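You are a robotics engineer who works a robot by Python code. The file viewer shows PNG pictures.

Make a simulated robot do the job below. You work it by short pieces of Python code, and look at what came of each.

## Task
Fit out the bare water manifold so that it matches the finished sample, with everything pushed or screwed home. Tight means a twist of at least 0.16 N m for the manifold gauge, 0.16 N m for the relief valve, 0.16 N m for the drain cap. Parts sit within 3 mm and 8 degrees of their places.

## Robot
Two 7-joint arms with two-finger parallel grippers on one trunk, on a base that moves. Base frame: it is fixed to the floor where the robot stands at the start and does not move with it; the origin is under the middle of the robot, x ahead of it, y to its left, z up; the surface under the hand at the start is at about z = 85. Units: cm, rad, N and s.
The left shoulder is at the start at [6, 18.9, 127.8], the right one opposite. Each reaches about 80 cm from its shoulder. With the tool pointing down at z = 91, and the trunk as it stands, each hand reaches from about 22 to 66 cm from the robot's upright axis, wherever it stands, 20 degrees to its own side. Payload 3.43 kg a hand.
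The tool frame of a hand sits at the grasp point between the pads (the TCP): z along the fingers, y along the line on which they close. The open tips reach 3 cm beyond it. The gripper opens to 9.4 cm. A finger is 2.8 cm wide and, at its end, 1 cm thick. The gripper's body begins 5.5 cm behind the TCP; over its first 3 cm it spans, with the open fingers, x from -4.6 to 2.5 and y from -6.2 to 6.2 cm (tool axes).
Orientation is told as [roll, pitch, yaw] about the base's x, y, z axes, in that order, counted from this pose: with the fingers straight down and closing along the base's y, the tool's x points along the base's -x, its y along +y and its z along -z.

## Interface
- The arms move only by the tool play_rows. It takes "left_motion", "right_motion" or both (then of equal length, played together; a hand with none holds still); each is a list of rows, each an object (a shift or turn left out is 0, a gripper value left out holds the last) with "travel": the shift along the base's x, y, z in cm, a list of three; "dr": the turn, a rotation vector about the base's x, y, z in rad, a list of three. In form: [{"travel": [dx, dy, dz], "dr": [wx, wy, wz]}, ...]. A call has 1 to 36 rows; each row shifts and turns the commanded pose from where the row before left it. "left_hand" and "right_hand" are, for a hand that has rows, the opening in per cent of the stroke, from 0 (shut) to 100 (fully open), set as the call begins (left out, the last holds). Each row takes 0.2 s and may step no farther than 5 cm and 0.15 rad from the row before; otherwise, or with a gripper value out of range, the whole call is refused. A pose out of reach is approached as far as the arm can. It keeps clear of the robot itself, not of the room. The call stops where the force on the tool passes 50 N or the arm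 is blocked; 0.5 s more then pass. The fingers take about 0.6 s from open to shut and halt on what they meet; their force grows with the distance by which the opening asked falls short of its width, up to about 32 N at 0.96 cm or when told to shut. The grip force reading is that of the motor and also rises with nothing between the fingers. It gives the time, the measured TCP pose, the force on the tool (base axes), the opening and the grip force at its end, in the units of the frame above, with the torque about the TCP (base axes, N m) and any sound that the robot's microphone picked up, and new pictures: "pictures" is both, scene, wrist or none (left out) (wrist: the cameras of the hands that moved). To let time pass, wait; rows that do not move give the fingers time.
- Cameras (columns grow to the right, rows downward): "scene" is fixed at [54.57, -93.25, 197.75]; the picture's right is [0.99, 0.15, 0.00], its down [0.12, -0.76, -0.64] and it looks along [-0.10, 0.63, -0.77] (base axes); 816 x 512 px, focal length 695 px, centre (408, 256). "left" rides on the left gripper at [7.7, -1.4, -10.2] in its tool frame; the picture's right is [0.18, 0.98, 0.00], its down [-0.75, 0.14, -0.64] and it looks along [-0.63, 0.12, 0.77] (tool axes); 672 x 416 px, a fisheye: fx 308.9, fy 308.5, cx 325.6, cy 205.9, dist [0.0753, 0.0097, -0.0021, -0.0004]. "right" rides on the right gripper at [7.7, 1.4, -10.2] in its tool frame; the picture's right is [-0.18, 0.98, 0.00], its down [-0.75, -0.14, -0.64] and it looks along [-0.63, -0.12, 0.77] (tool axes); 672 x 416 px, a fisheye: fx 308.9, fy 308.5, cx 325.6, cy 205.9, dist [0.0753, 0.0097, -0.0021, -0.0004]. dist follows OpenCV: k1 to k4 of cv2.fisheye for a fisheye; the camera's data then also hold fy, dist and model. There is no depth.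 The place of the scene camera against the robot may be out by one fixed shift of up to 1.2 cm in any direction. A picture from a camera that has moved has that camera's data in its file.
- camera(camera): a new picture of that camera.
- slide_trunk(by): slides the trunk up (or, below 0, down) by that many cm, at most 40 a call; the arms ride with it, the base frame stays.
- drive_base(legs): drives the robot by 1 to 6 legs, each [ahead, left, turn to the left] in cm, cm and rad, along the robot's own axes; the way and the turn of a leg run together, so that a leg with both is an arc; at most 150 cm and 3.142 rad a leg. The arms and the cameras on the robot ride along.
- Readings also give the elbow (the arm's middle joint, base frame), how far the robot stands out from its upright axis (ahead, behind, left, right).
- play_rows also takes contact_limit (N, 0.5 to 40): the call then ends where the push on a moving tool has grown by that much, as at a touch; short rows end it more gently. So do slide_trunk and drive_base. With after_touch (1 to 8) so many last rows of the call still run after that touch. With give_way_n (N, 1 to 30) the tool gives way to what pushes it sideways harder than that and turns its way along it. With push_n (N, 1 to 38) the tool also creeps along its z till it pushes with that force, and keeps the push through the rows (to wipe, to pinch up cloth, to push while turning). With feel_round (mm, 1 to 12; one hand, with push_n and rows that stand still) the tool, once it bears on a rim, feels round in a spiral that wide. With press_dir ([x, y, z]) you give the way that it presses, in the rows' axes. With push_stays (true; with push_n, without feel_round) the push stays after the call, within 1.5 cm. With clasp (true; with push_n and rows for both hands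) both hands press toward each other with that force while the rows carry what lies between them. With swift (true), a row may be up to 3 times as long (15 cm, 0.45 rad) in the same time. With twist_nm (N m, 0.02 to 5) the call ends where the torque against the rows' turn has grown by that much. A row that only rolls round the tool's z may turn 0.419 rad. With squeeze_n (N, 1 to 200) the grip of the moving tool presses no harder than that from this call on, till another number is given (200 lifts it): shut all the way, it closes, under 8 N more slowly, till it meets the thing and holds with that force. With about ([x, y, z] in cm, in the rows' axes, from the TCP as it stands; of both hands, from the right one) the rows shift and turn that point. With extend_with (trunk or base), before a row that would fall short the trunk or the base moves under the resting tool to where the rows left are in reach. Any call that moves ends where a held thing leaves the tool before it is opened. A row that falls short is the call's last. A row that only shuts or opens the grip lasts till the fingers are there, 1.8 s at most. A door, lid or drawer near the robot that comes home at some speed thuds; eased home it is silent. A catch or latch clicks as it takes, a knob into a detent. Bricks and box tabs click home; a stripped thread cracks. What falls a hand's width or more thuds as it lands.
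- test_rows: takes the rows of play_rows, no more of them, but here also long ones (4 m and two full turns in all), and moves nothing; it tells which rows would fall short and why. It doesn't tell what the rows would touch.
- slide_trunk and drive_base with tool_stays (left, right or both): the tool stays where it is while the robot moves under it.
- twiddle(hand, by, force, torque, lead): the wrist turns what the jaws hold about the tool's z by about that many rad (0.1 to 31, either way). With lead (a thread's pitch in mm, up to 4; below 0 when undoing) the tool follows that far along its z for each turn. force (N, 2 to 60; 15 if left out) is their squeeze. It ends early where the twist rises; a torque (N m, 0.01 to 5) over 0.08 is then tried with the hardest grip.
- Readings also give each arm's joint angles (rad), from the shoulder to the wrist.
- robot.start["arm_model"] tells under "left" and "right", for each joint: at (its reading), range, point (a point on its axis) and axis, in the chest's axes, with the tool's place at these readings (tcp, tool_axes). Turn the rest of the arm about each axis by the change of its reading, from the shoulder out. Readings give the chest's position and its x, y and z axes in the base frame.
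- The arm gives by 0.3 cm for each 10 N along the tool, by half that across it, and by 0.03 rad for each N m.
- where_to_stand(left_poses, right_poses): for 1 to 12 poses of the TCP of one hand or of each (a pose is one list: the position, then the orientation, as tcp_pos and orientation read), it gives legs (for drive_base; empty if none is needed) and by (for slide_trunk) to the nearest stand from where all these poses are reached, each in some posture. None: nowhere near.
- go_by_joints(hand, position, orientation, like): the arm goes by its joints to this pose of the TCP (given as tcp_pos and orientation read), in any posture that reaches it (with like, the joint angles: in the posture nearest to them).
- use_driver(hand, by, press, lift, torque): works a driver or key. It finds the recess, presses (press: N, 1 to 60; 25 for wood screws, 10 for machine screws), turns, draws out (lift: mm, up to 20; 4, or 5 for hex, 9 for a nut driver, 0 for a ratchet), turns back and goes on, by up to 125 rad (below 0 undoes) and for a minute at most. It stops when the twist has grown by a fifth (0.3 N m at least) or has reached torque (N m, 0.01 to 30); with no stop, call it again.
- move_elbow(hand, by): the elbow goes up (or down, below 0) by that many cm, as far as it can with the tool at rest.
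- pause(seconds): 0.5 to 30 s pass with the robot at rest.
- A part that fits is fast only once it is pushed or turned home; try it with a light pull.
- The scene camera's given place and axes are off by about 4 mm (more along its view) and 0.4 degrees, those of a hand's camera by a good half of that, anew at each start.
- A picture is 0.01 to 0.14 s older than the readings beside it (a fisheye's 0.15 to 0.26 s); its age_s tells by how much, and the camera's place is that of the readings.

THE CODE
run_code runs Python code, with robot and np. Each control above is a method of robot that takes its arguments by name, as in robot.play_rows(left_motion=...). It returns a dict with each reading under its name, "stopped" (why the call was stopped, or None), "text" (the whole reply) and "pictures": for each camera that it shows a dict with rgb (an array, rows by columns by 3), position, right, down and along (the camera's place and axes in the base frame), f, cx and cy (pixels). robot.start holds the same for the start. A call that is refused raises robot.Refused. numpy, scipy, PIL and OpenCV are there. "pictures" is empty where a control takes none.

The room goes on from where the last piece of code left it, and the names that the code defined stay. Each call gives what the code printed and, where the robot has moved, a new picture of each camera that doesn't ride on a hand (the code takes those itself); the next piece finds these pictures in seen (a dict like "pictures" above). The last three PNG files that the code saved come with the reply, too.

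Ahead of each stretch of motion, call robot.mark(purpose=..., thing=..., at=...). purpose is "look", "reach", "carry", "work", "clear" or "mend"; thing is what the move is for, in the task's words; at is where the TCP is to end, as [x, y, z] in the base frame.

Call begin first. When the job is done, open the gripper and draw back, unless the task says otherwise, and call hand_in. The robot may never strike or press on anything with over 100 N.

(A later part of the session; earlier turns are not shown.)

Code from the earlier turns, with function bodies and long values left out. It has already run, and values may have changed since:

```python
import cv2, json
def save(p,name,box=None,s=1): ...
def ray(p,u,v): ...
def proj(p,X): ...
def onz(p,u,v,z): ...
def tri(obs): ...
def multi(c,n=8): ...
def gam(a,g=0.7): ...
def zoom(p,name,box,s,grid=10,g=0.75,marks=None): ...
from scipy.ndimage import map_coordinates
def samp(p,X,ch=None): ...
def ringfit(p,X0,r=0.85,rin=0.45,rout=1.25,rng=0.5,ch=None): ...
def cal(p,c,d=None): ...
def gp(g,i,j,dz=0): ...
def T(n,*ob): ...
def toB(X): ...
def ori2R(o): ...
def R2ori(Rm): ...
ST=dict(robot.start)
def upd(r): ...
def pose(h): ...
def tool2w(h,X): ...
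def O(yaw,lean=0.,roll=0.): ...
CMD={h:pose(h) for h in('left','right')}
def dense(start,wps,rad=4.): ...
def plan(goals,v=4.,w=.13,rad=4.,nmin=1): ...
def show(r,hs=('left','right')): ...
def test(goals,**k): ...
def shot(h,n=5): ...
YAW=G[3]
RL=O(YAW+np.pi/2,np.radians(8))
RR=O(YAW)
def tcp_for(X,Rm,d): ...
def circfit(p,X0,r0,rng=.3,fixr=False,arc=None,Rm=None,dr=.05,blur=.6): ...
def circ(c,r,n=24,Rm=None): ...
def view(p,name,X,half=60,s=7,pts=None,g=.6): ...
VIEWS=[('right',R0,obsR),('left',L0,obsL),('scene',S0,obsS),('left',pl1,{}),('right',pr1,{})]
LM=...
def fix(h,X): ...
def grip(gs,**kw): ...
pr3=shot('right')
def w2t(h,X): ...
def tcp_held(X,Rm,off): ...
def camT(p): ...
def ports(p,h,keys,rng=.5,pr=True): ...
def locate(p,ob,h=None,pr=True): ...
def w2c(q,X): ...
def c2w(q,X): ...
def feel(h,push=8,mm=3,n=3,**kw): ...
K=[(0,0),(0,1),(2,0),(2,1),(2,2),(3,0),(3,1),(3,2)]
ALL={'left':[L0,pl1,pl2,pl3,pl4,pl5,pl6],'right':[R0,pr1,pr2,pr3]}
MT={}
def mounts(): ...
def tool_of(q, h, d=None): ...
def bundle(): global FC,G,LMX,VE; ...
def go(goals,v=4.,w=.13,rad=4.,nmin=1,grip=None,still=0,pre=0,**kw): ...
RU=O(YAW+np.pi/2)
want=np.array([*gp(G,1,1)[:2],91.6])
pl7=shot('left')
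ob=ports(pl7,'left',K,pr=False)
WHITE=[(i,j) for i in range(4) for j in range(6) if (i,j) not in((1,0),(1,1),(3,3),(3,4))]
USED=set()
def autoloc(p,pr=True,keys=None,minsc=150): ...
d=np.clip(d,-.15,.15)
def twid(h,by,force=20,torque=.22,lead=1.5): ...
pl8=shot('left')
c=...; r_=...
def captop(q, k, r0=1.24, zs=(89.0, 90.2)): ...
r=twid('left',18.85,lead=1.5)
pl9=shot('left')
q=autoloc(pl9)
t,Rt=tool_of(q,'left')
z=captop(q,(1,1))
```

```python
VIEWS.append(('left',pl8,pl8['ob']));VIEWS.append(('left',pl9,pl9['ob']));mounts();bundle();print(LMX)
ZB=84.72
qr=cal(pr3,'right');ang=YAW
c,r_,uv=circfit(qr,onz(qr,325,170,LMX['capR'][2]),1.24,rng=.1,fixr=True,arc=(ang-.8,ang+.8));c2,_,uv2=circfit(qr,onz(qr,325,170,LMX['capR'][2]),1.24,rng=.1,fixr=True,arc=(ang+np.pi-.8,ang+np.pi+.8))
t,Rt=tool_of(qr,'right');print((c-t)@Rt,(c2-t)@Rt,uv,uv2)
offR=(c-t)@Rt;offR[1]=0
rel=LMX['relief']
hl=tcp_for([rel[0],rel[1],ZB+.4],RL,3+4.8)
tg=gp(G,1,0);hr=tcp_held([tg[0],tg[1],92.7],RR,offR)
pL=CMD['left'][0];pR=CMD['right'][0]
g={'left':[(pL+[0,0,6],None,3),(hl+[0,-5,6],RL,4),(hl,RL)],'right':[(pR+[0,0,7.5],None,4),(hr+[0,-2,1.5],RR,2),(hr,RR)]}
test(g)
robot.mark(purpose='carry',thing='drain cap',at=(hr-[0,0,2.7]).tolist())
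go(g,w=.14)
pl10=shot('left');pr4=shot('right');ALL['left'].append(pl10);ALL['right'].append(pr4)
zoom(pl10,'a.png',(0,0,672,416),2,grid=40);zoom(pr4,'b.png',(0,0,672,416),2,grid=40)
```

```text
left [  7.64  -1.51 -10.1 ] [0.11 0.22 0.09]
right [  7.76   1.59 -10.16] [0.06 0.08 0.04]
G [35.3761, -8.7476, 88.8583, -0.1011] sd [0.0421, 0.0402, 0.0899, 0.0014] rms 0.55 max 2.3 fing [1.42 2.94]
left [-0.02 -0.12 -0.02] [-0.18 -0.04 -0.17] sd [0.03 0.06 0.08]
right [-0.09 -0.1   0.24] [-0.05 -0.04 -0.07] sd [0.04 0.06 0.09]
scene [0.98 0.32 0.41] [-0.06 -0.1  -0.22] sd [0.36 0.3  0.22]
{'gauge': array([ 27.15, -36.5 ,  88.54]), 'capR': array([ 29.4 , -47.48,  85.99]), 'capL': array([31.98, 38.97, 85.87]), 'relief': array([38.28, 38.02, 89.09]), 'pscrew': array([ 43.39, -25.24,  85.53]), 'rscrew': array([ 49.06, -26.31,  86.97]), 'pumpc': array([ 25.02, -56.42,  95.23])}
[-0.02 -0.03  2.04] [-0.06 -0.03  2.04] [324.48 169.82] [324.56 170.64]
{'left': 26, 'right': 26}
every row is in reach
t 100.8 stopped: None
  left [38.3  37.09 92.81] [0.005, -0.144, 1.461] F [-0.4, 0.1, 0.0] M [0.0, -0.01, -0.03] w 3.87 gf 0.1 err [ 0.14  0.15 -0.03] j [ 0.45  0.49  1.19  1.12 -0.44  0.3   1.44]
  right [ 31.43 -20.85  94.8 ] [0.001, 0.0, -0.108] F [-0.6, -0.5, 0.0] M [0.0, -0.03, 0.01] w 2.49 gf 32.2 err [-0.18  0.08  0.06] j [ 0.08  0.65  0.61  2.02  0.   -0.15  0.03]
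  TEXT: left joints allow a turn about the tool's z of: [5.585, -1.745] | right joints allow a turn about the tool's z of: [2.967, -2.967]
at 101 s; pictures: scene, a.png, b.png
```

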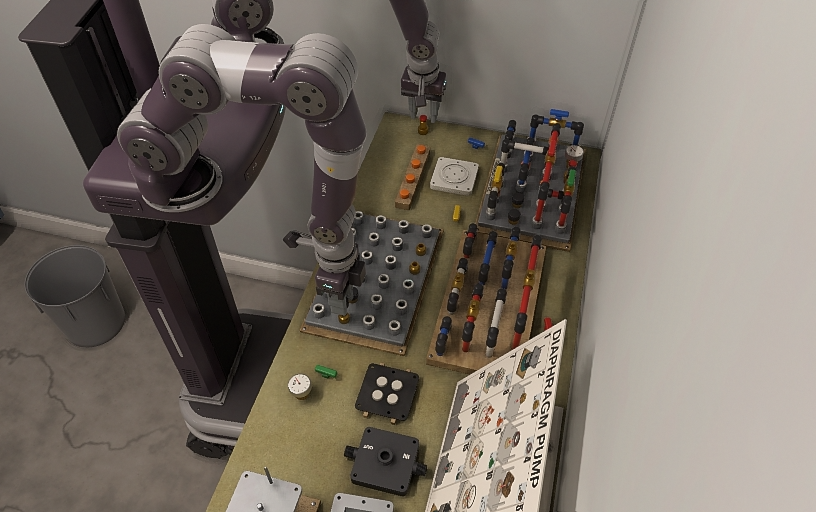

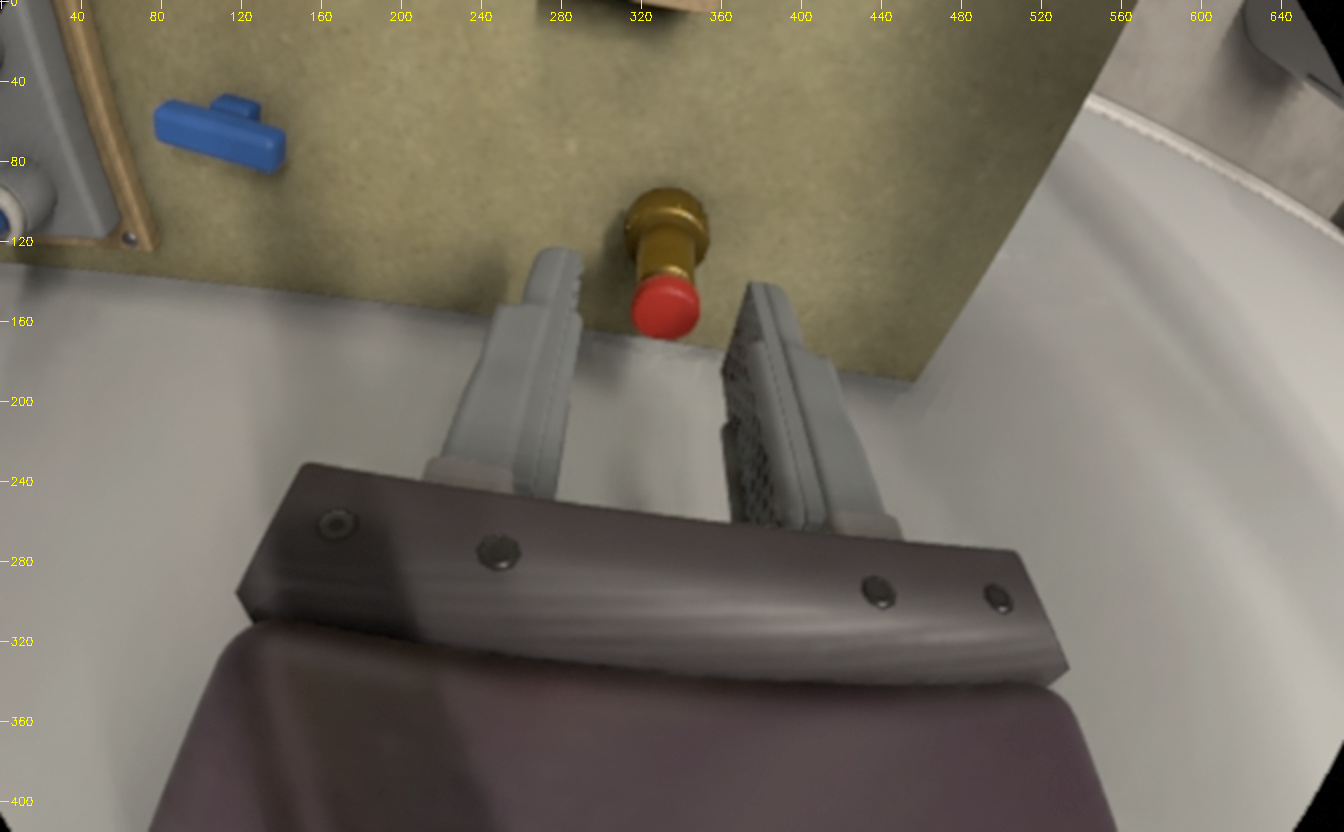

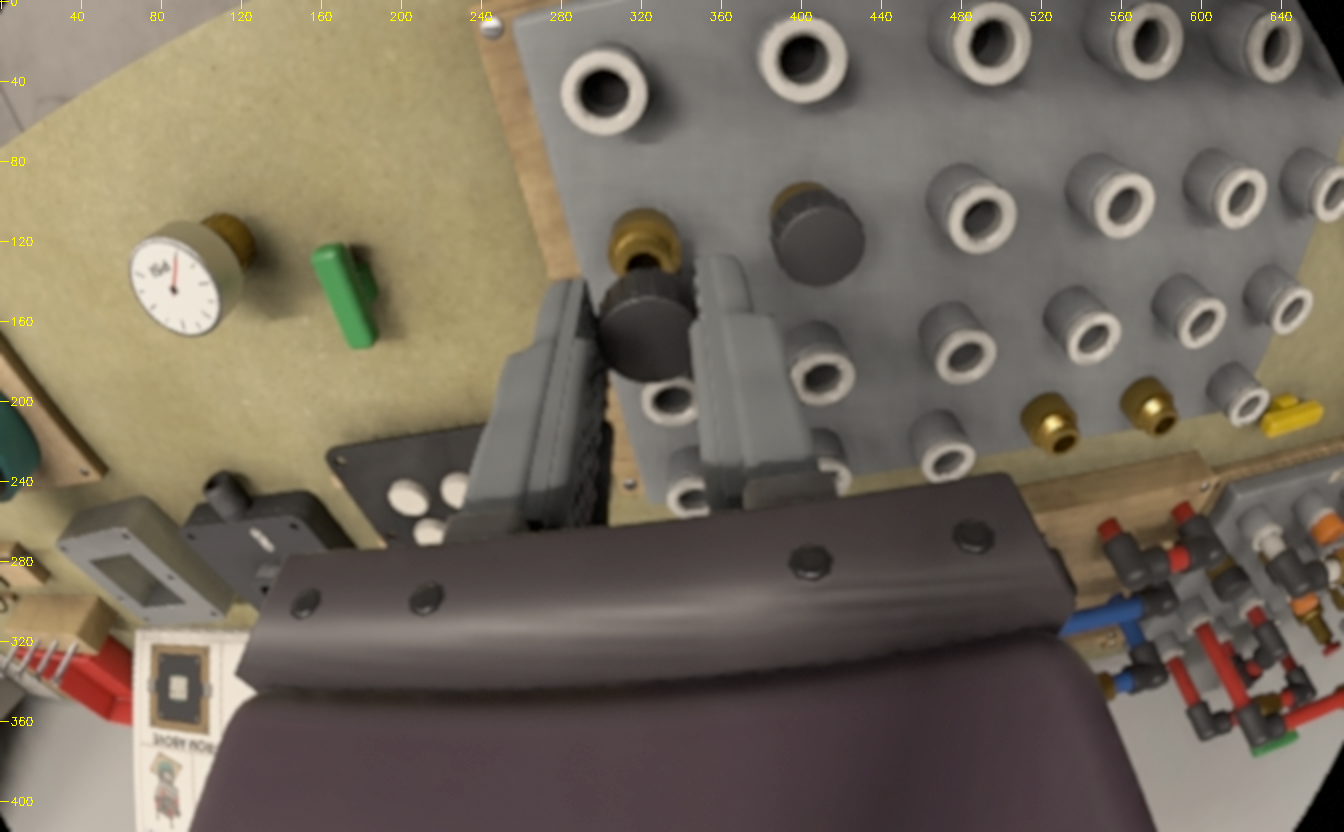

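```python
for h in MT: MT[h]=(np.array([7.7,-1.4 if h=='left' else 1.4,-10.2]),MT[h][1])
for h in ALL:
    for p in ALL[h]: print(h,(camT(p)[0]-p['tcp'][1]@MT[h][0])-p['tcp'][0],end=';')
    print()
q=autoloc(pr4);VIEWS.append(('right',pr4,pr4['ob']));LM['gauge'].append((len(VIEWS)-1,87,144.5,.7))
q10=cal(pl10,'left');c3,r3,uv3=circfit(q10,onz(q10,332.5,156,89.09),.9,rng=.1);print(c3,r3,uv3)
VIEWS.append(('left',pl10,{}));LM['relief'].append((len(VIEWS)-1,*uv3,.6))
bundle();print(LMX)
q=autoloc(pr4);t,Rt=tool_of(q,'right');print('tool',t,R2ori(Rt))
hcR=w2c(cal(pr3,'right'),onz(cal(pr3,'right'),324.5,170.1,LMX['capR'][2]));Xh=c2w(q,hcR);print('cap',Xh,Xh-gp(G,1,0),(Xh-t)@Rt)
print('cap11 top',captop(q,(1,1)))
view(q,'a.png',gp(G,1,.4),(100,70),6,np.vstack([circ(Xh,1.24),circ(gp(G,1,0,.2),.8)]))
q10=cal(pl10,'left');rel=LMX['relief']
view(q10,'b.png',rel-[0,0,2],(70,60),8,np.vstack([circ(rel,.9),circ([*rel[:2],ZB],1.25),circ([*rel[:2],ZB+1.2],1.25)]))
print(tool_of(q10,'left')[0],onz(q10,*uv3,rel[2]))
```

```text
left [ 0.24 -0.03 -0.3 ];left [ 0.3   0.08 -0.1 ];left [ 0.19  0.12 -0.03];left [ 0.18  0.12 -0.04];left [ 0.3   0.07 -0.08];left [ 0.25 -0.1  -0.09];left [ 0.18 -0.05 -0.24];left [ 0.33 -0.05  0.04];left [ 0.32  0.07 -0.03];left [ 0.3  -0.03 -0.09];left [0.13 0.04 0.02];
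right [-0.13  0.27 -0.02];right [ 0.02  0.21 -0.08];right [-0.09  0.25  0.01];right [-0.01  0.05 -0.08];right [ 0.02  0.19 -0.06];
used [(0, 0), (0, 1), (1, 2), (1, 3), (1, 4), (2, 2), (2, 3), (2, 4), (2, 5), (3, 5)]
locate shift [0.1  0.26 0.12] rot [-0.0023, -0.0009, -0.0006] res max 0.17 n 10
[38.1  38.16 89.09] 0.9025803266517625 [332.22 156.77]
G [35.3753, -8.7137, 88.7817, -0.1013] sd [0.0402, 0.0382, 0.0906, 0.0013] rms 0.54 max 2.0 fing [1.43 2.92]
left [-0.09 -0.15  0.04] [-0.18 -0.08 -0.17] sd [0.03 0.06 0.08]
right [ 0.07 -0.2   0.23] [-0.07 -0.08 -0.07] sd [0.04 0.06 0.09]
scene [0.96 0.39 0.54] [-0.04 -0.09 -0.2 ] sd [0.36 0.3  0.21]
{'gauge': array([ 27.14, -36.44,  88.47]), 'capR': array([ 29.39, -47.41,  85.91]), 'capL': array([32.01, 39.05, 85.76]), 'relief': array([38.27, 38.01, 89.1 ]), 'pscrew': array([ 43.38, -25.2 ,  85.45]), 'rscrew': array([ 49.05, -26.27,  86.89]), 'pumpc': array([ 25.  , -56.37,  95.15])}
used [(0, 0), (0, 1), (1, 2), (1, 3), (1, 4), (2, 2), (2, 3), (2, 4), (2, 5), (3, 5)]
locate shift [0.12 0.12 0.11] rot [-0.0019, -0.0009, -0.0004] res max 0.15 n 10
tool [ 31.56 -20.58  94.85] [-0.    0.   -0.11]
cap [ 31.61 -20.64  92.77] [-0.01  0.25  3.99] [-0.06 -0.05  2.08]
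cap11 top 89.32000000000016
[38.44 37.14 92.84] [38.19 38.12 89.1 ]
at 101 s; pictures: a.png, b.png
```

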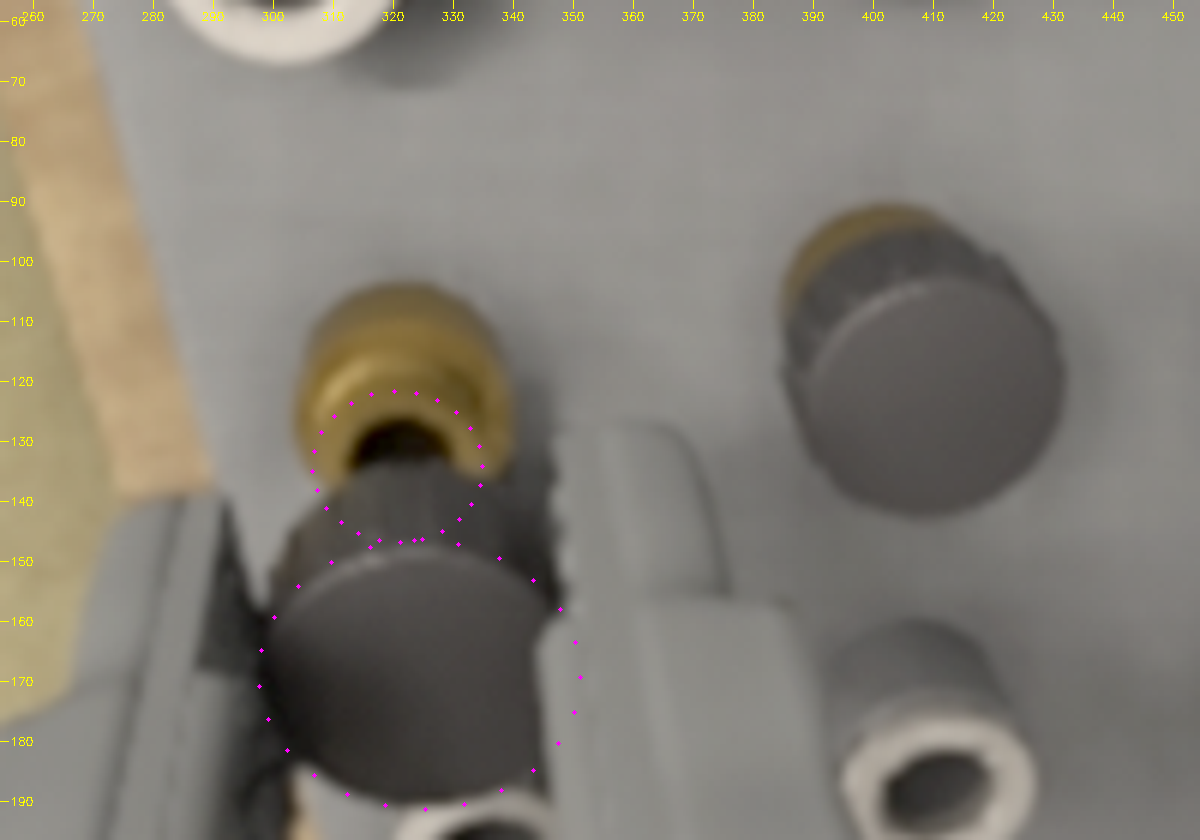

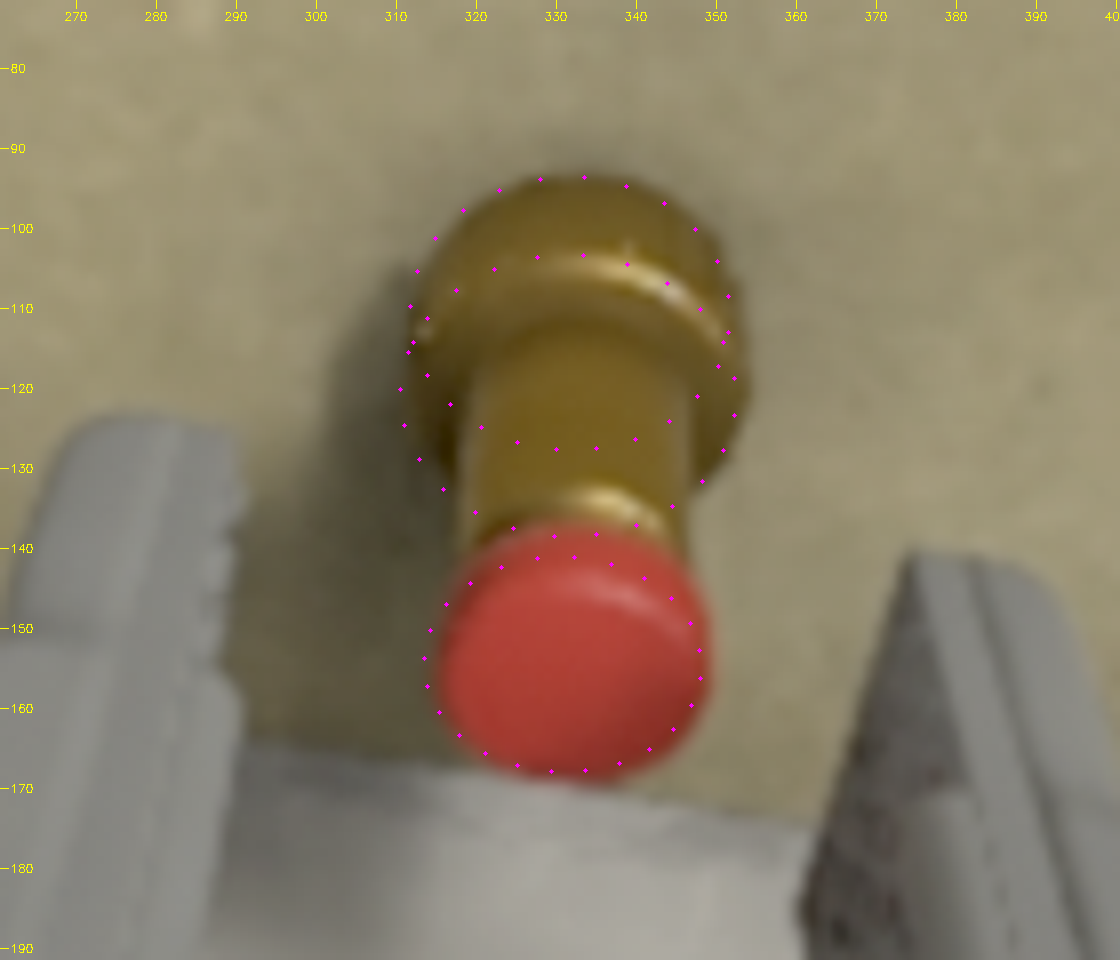

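```python
def go2(specs,grip=None,pre=0,still=0,**kw):
    # specs: hand -> (waypoints, plan options); shorter plans are padded with rests
    pl={h:plan({h:w_},**o)[h] for h,(w_,o) in specs.items()};N=max(len(p[0]) for p in pl.values());Z=[{'travel':[0,0,0]}]
    a={h+'_motion':Z*pre+p[0]+Z*(N-len(p[0])+still) for h,p in pl.items()}
    for h,g in (grip or {}).items(): a[h+'_hand']=float(np.clip(g/9.4*100,0,100))
    r=upd(robot.play_rows(**a,**kw))
    for h in pl:
        CMD[h]=pl[h][1] if (not r['stopped'] or np.linalg.norm(pose(h)[0]-pl[h][1][0])<.3 and h not in r['stopped']) else pose(h)
    show(r,list(pl));return r
tl_now=tool_of(q10,'left')[0]
tl=tcp_for([38.2,38.09,ZB+.35],RL,3);dL=tl-tl_now
dR=gp(G,1,0)-Xh;dR[2]=0;pL=CMD['left'][0].copy();pR=CMD['right'][0].copy()
go2({'left':([(pL+dL,None)],dict(v=.55)),'right':([(pR+dR+[0,0,-1.4],None,.5),(pR+dR+[0,0,-3.2],None)],dict(v=.25))},contact_limit=3.5)
pl11=shot('left');pr5=shot('right')
q=autoloc(pr5);t,Rt=tool_of(q,'right');Xh=c2w(q,hcR);print('tool',t,'cap',Xh,Xh-gp(G,1,0),captop(q,(1,0)))
view(q,'a.png',gp(G,1,0),(80,70),7,circ(Xh,1.24))
q11=cal(pl11,'left');print(tool_of(q11,'left')[0],tl);rel=np.array([38.2,38.09,89.1])
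view(q11,'b.png',rel-[0,0,2.5],(80,70),7,np.vstack([circ(rel,.9),circ([*rel[:2],ZB],1.25),circ([*rel[:2],ZB+1.2],1.25)]))
```

```text
t 103.8 stopped: stopped in row 12 (left hand): the force on the tool changed by as much as was asked; the commanded pose now lies on the row's line, as far along as the tool got
  left [38.06 37.71 88.27] [0.005, -0.144, 1.461] F [0.3, 0.5, 0.4] M [0.06, -0.02, -0.01] w 3.87 gf 0.1 err [0. 0. 0.] j [ 0.46  0.65  1.2   0.98 -0.5   0.26  1.48]
  right [ 31.47 -20.89  92.47] [0.001, 0.002, -0.108] F [0.5, 0.1, 0.1] M [-0.02, 0.01, -0.02] w 2.49 gf 32.2 err [0. 0. 0.] j [ 0.08  0.73  0.63  1.96  0.   -0.18  0.02]
  TEXT: left joints allow a turn about the tool's z of: [5.934, -1.745] | right joints allow a turn about the tool's z of: [2.967, -2.967] | stopped in row 12 (left hand): the force on the tool changed by as much as was asked; the commanded pose now lies on the row's line, as far along as the tool got
used [(0, 0), (0, 1), (0, 2), (0, 3), (1, 2), (1, 3), (1, 4), (2, 2), (2, 3), (2, 4), (3, 5)]
locate shift [ 0.13  0.   -0.03] rot [-0.0023, 0.0019, -0.0009] res max 0.44 n 11
tool [ 31.48 -20.82  92.53] cap [ 31.53 -20.89  90.45] [-0.09  0.01  1.67] 90.20000000000061
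[38.29 37.74 88.15] [38.16 37.67 88.04]
at 104 s; pictures: scene, a.png, b.png
```

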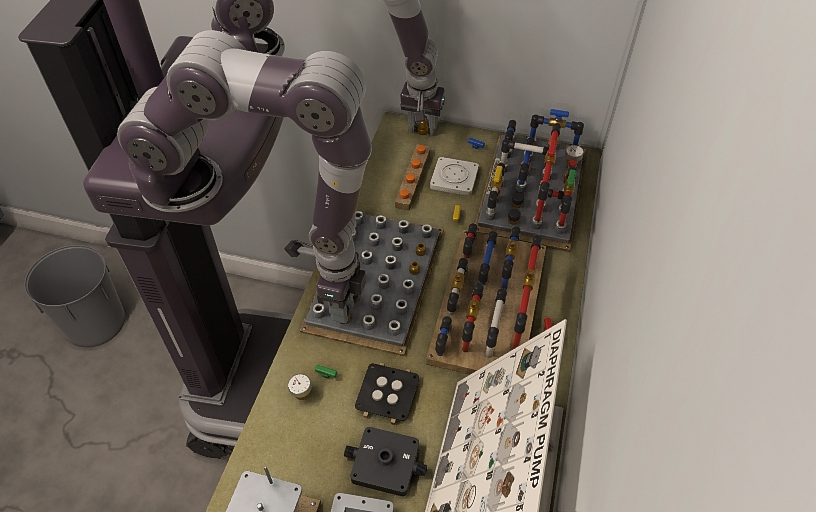

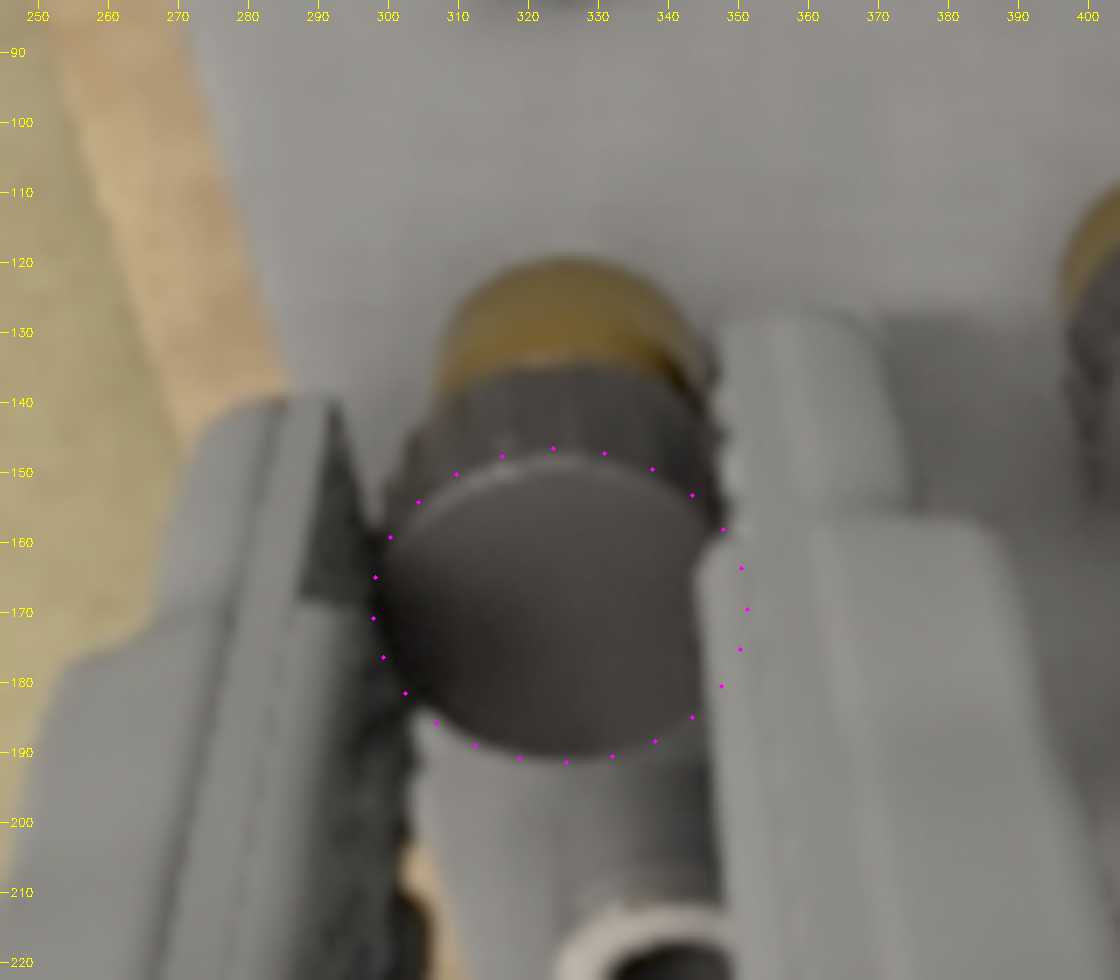

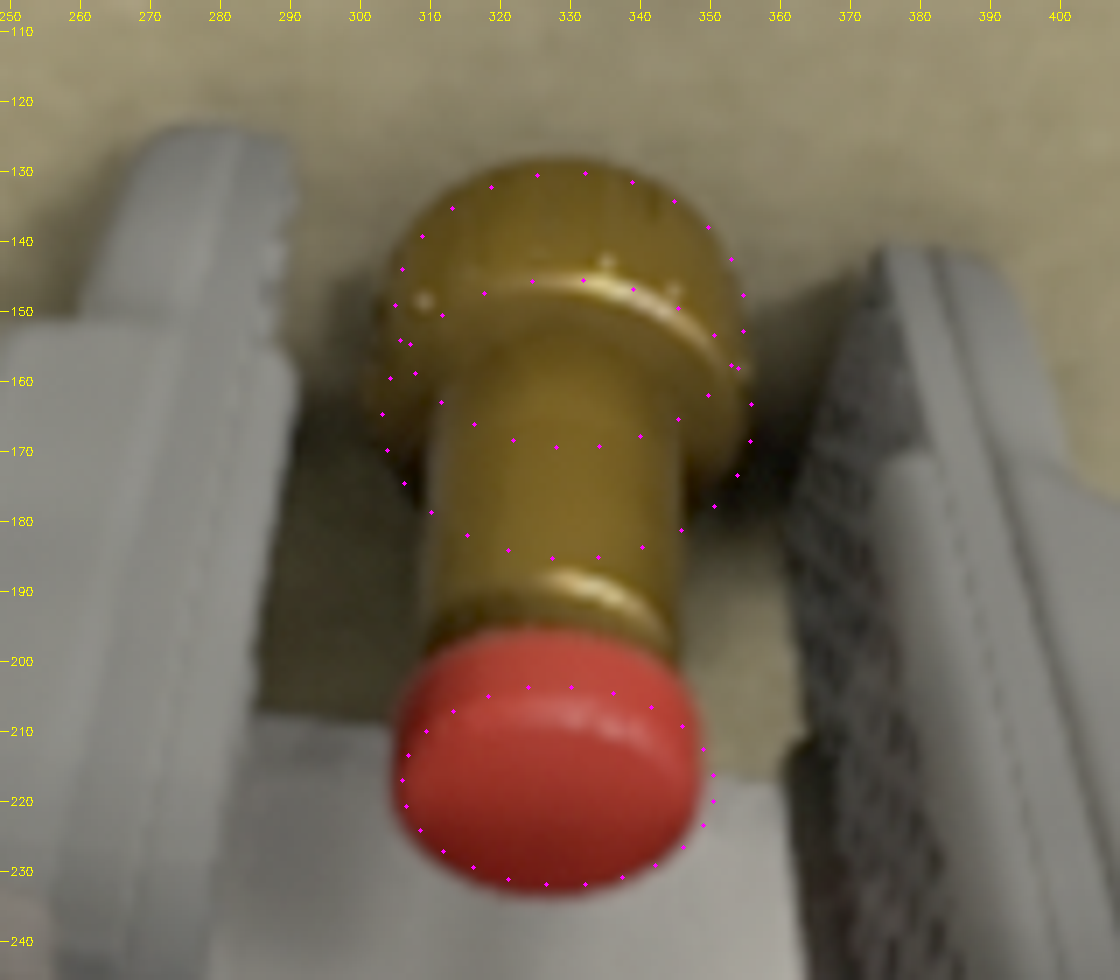

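```python
dR=gp(G,1,0)-Xh;dR[2]=0;pR=CMD['right'][0].copy()
go({'right':[(pR+dR+[0,0,-.15],None,.1),(pR+dR+[0,0,-.95],None)]},v=.2,contact_limit=3.5,still=2)
pr6=shot('right');q=autoloc(pr6);t,Rt=tool_of(q,'right');Xh=c2w(q,hcR);print('tool',t,t-gp(G,1,0),'cap',Xh,Xh-gp(G,1,0),captop(q,(1,0),zs=(89,90.6)))
view(q,'a.png',gp(G,1,0),(80,70),7,circ(Xh,1.24))
```

```text
t 105.4 stopped: stopped in row 6 (right hand): the force on the tool changed by as much as was asked; the commanded pose now lies on the row's line, as far along as the tool got
  right [ 31.47 -20.96  91.9 ] [0.001, 0.002, -0.108] F [-0.3, 2.9, -0.9] M [0.01, 0.03, 0.02] w 2.49 gf 31.8 err [0. 0. 0.] j [ 0.08  0.75  0.64  1.94 -0.01 -0.19  0.03]
  TEXT: right joints allow a turn about the tool's z of: [2.967, -2.967] | stopped in row 6 (right hand): the force on the tool changed by as much as was asked; the commanded pose now lies on the row's line, as far along as the tool got
used [(0, 0), (0, 1), (0, 2), (0, 3), (1, 2), (1, 3), (1, 4), (2, 2), (2, 3), (2, 4), (3, 5)]
locate shift [ 0.04 -0.05  0.01] rot [-0.0027, 0.0009, -0.001] res max 0.56 n 11
tool [ 31.58 -20.81  91.94] [-0.05  0.09  3.16] cap [ 31.63 -20.87  89.86] [0.   0.02 1.08] 89.82000000000042
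at 105 s; pictures: scene, a.png
```

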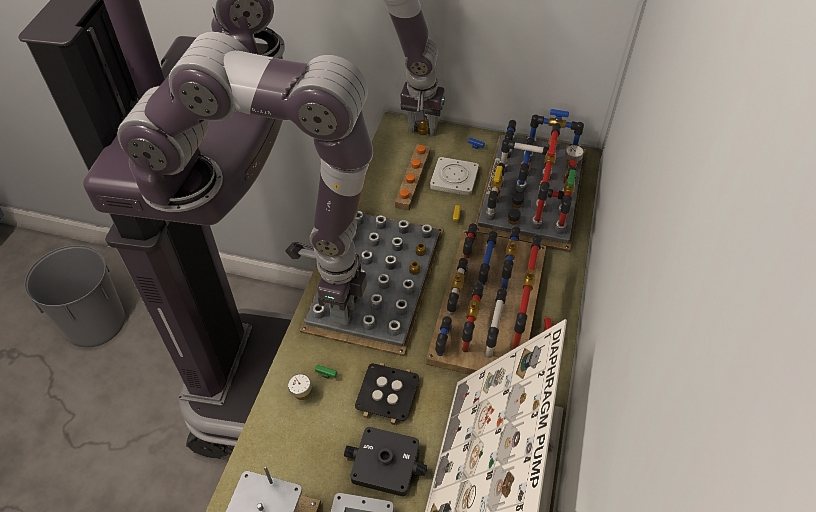

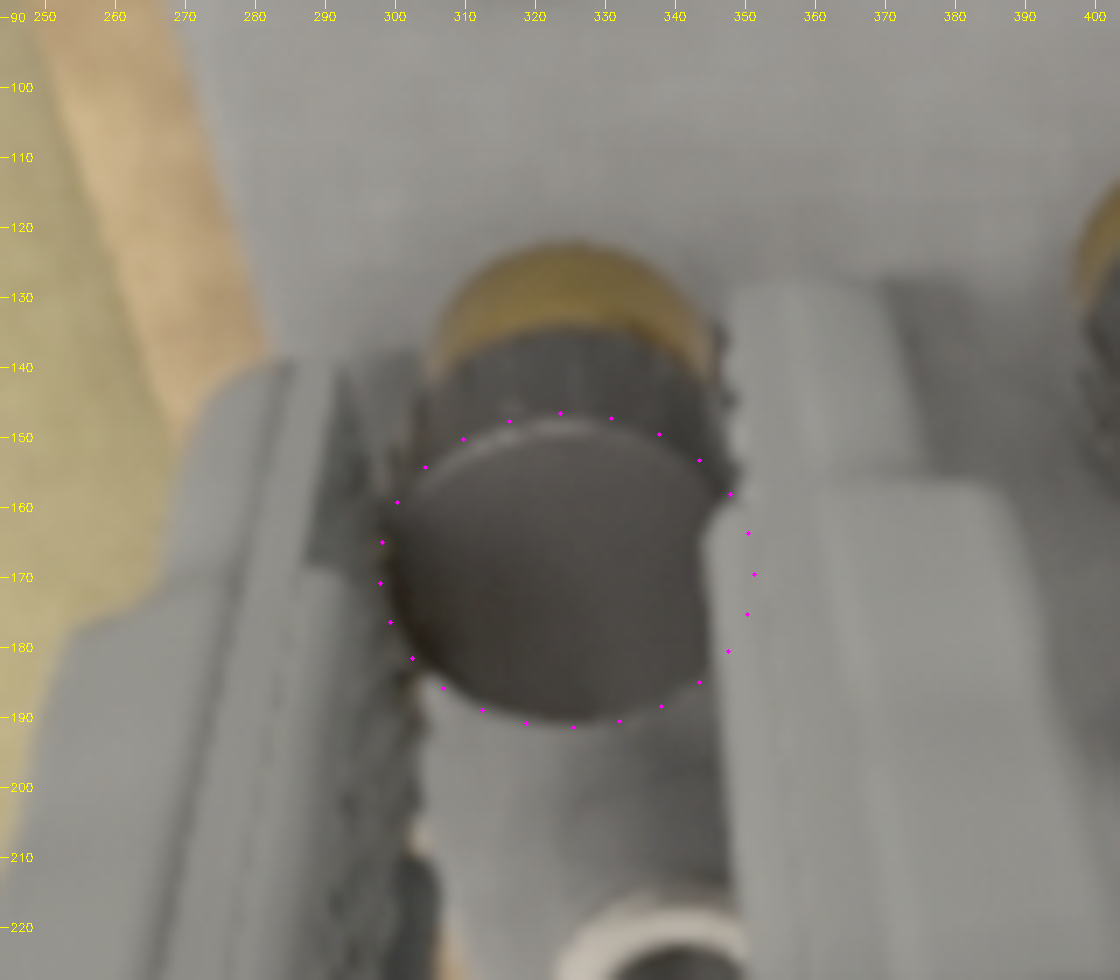

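```python
robot.mark(purpose='work',thing='drain cap',at=(pose('right')[0]-[0,0,.55]).tolist())
r=twid('right',25,lead=1.8)
pr7=shot('right');q=autoloc(pr7);t,Rt=tool_of(q,'right');z=captop(q,(1,0));print('tool',t,t-gp(G,1,0),z)
view(q,'a.png',gp(G,1,0),(110,80),6,circ([*gp(G,1,0)[:2],z],1.24))
```

```text
t 178.8 stopped: the twist at the wrist rose to the torque asked for
  right [ 31.45 -20.97  91.28] [-0.001, 0.002, 0.457] F [0.8, -1.4, 0.7] M [-0.03, 0.0, -0.02] w 3.86 gf 0.0 err [0. 0. 0.] j [ 0.08  0.66  0.81  1.82  0.02 -0.15 -0.56]
  TEXT: fingers rolled: 19.164 | strokes: 9 | stopped: the twist at the wrist rose to the torque asked for
used [(0, 0), (0, 1), (0, 2), (0, 3), (0, 4), (1, 3), (1, 4), (1, 5)]
locate shift [ 0.21 -0.03  0.04] rot [-0.0, 0.0008, 0.0015] res max 0.14 n 8
tool [ 31.49 -20.92  91.32] [-0.14 -0.03  2.54] 89.31000000000016
at 179 s; pictures: scene, a.png
```

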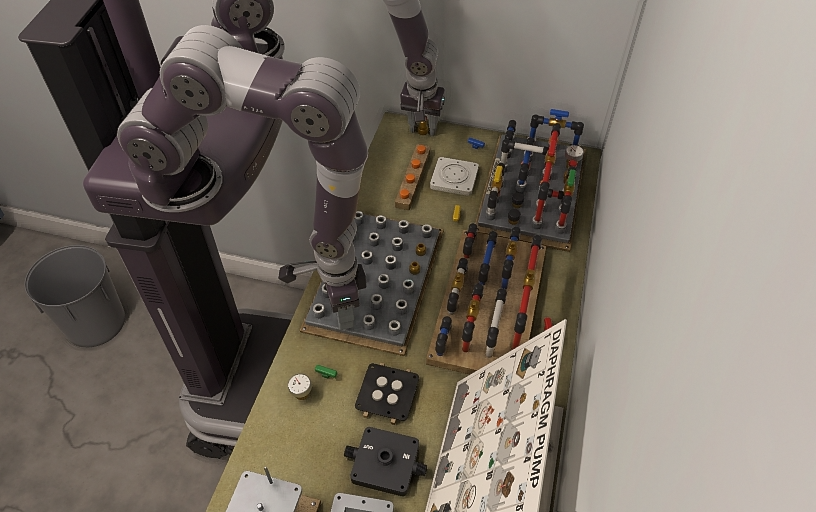

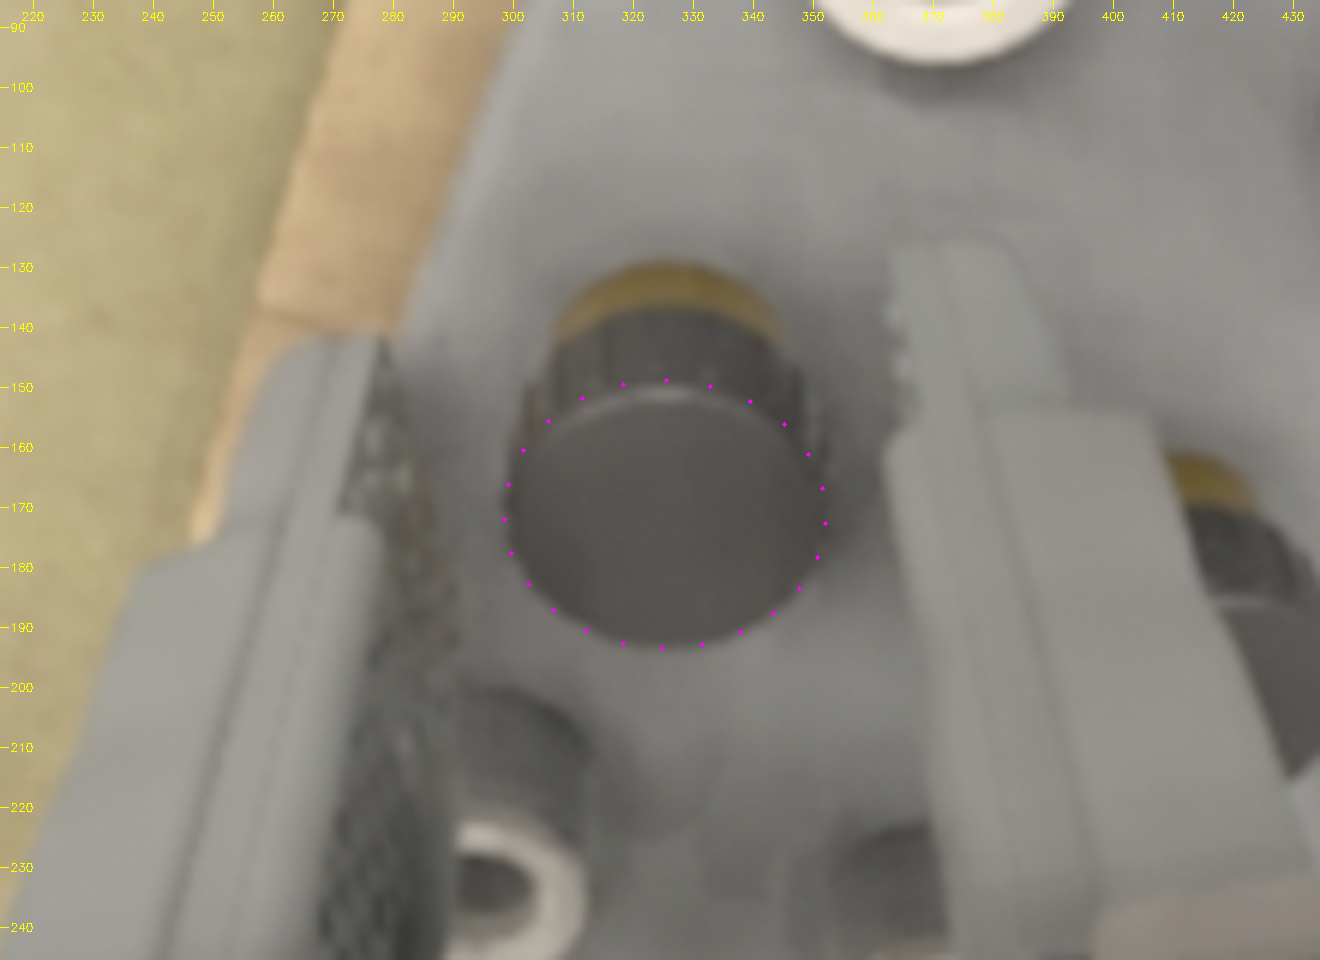

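```python
ALL['right']+=[pr5,pr6,pr7];VIEWS.append(('right',pr7,pr7['ob']));VIEWS.append(('right',pr6,pr6['ob']))
robot.mark(purpose='reach',thing='relief valve',at=pose('left')[0].tolist())
grip({'left':0})
pl12=shot('left');q=cal(pl12,'left');t,Rt=tool_of(q,'left')
ct,rt,uvt=circfit(q,[38.25,38.1,89.1],.9,rng=.15);print('top',ct,rt)
ang=YAW+np.pi/2
cb,rb,uvb=circfit(q,[38.25,38.05,ZB],1.3,rng=.15,fixr=True,arc=(ang+np.pi-.9,ang+np.pi+.9));print('bottom',cb)
hcT=w2c(q,ct);hcB=w2c(q,cb);offL=(cb-t)@Rt;print(offL,(ct-t)@Rt)
view(q,'a.png',rel-[0,0,2.5],(80,70),7,np.vstack([circ(ct,rt),circ(cb,1.3)]))
```

```text
t 180.0 stopped: None
  left [38.06 37.67 88.28] [0.005, -0.144, 1.461] F [0.4, 0.1, 0.8] M [0.06, -0.02, -0.02] w 2.51 gf 32.0 err [ 0.   -0.04  0.01] j [ 0.46  0.65  1.2   0.98 -0.5   0.26  1.48]
  TEXT: left joints allow a turn about the tool's z of: [5.934, -1.745]
top [38.27 38.12 89.1 ] 0.9220724686293393
bottom [38.29 37.97 84.72]
[0.23 0.01 3.44] [-0.55  0.07 -0.87]
at 180 s; pictures: scene, a.png
```

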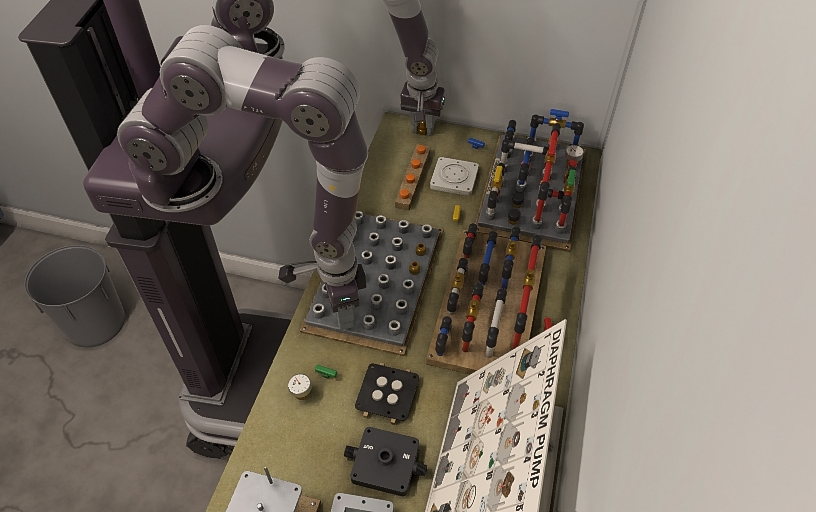

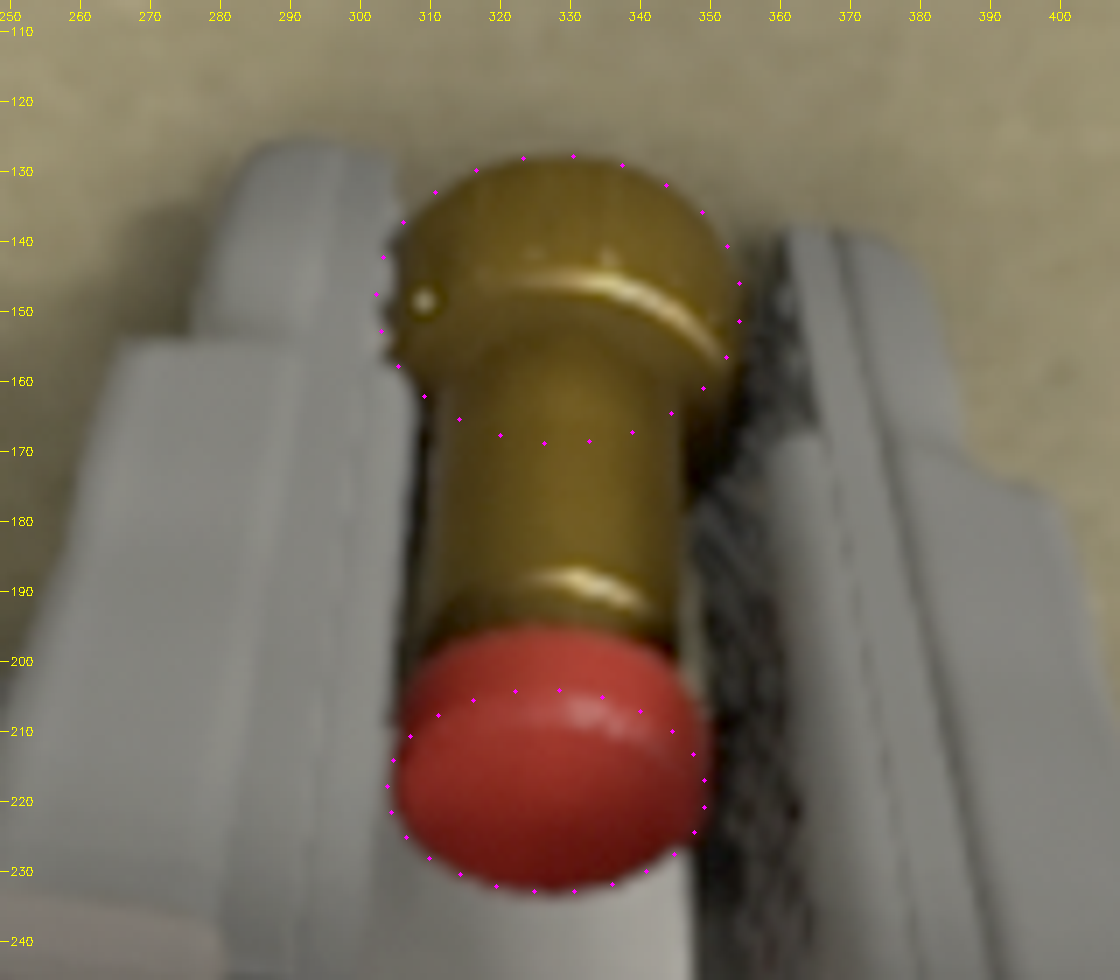

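```python
cb=onz(q,*uvb,84.8);hcB=w2c(q,cb);offL=(cb-t)@Rt;print(offL)
BIAS={'left':np.array([.22,0,-.05]),'right':np.array([0.03,.15,0])}
tg=gp(G,3,3);hl=tcp_held([tg[0],tg[1],91.5],RL,offL)-BIAS['left']
ga=LMX['gauge'];RG=O(0.2);hr=np.array([ga[0],ga[1],93.2])-BIAS['right']
pL=CMD['left'][0].copy();pR=CMD['right'][0].copy()
g={'left':[(pL+[0,-1.5,8],RL,4),(hl+[0,2,2.5],RL,3),(hl,RL)],'right':[(pR+[0,0,4.5],None,2),(hr+[0,0,2.5],RG,2),(hr,RG)]}
test(g)
robot.mark(purpose='carry',thing='relief valve',at=(hl-[0,0,2.8]).tolist())
go2({'left':(g['left'],{}),'right':(g['right'],dict(v=2.5))},grip={'right':5.0})
pl13=shot('left');pr8=shot('right');ALL['left'].append(pl13);ALL['right'].append(pr8)
q=autoloc(pl13);VIEWS.append(('left',pl13,pl13['ob']));Xb=c2w(q,hcB);print('bottom',Xb,Xb-gp(G,3,3),'top',c2w(q,hcT)-gp(G,3,3))
view(q,'a.png',gp(G,3,3,2),(80,75),7,np.vstack([circ(Xb,1.3),circ(c2w(q,hcT),.92),circ(gp(G,3,3,.2),.8)]))
zoom(pl13,'b.png',(0,0,672,416),2,grid=40);zoom(pr8,'c.png',(0,0,672,416),2,grid=40)
```

```text
[0.27 0.   3.35]
{'left': 15, 'right': 15}
every row is in reach
t 184.2 stopped: None
  left [42.91 -7.33 94.79] [-0.003, -0.139, 1.469] F [0.7, -0.4, -1.4] M [-0.02, -0.01, -0.01] w 2.51 gf 31.9 err [ 0.06 -0.15 -0.12] j [-0.67  0.79  0.92  0.73 -0.17  0.78  2.27]
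  right [ 27.05 -36.58  93.32] [-0.003, -0.007, 0.199] F [0.3, -0.8, -0.3] M [0.01, 0.0, 0.01] w 4.94 gf 0.0 err [-0.06  0.01  0.12] j [ 0.7   0.61  0.77  1.83 -0.02 -0.06 -0.87]
  TEXT: left joints allow a turn about the tool's z of: [5.236, -0.698] | right joints allow a turn about the tool's z of: [6.283, -4.887]
used [(0, 2), (0, 3), (0, 4), (1, 2), (1, 3), (1, 4), (2, 2), (2, 3), (3, 2)]
locate shift [-0.06 -0.15 -0.06] rot [0.0004, -0.0006, -0.0004] res max 0.19 n 9
bottom [43.07 -7.24 91.36] [-0.02 -0.25  2.58] top [-0.08 -0.02  6.88]
at 184 s; pictures: scene, a.png, b.png, c.png
```

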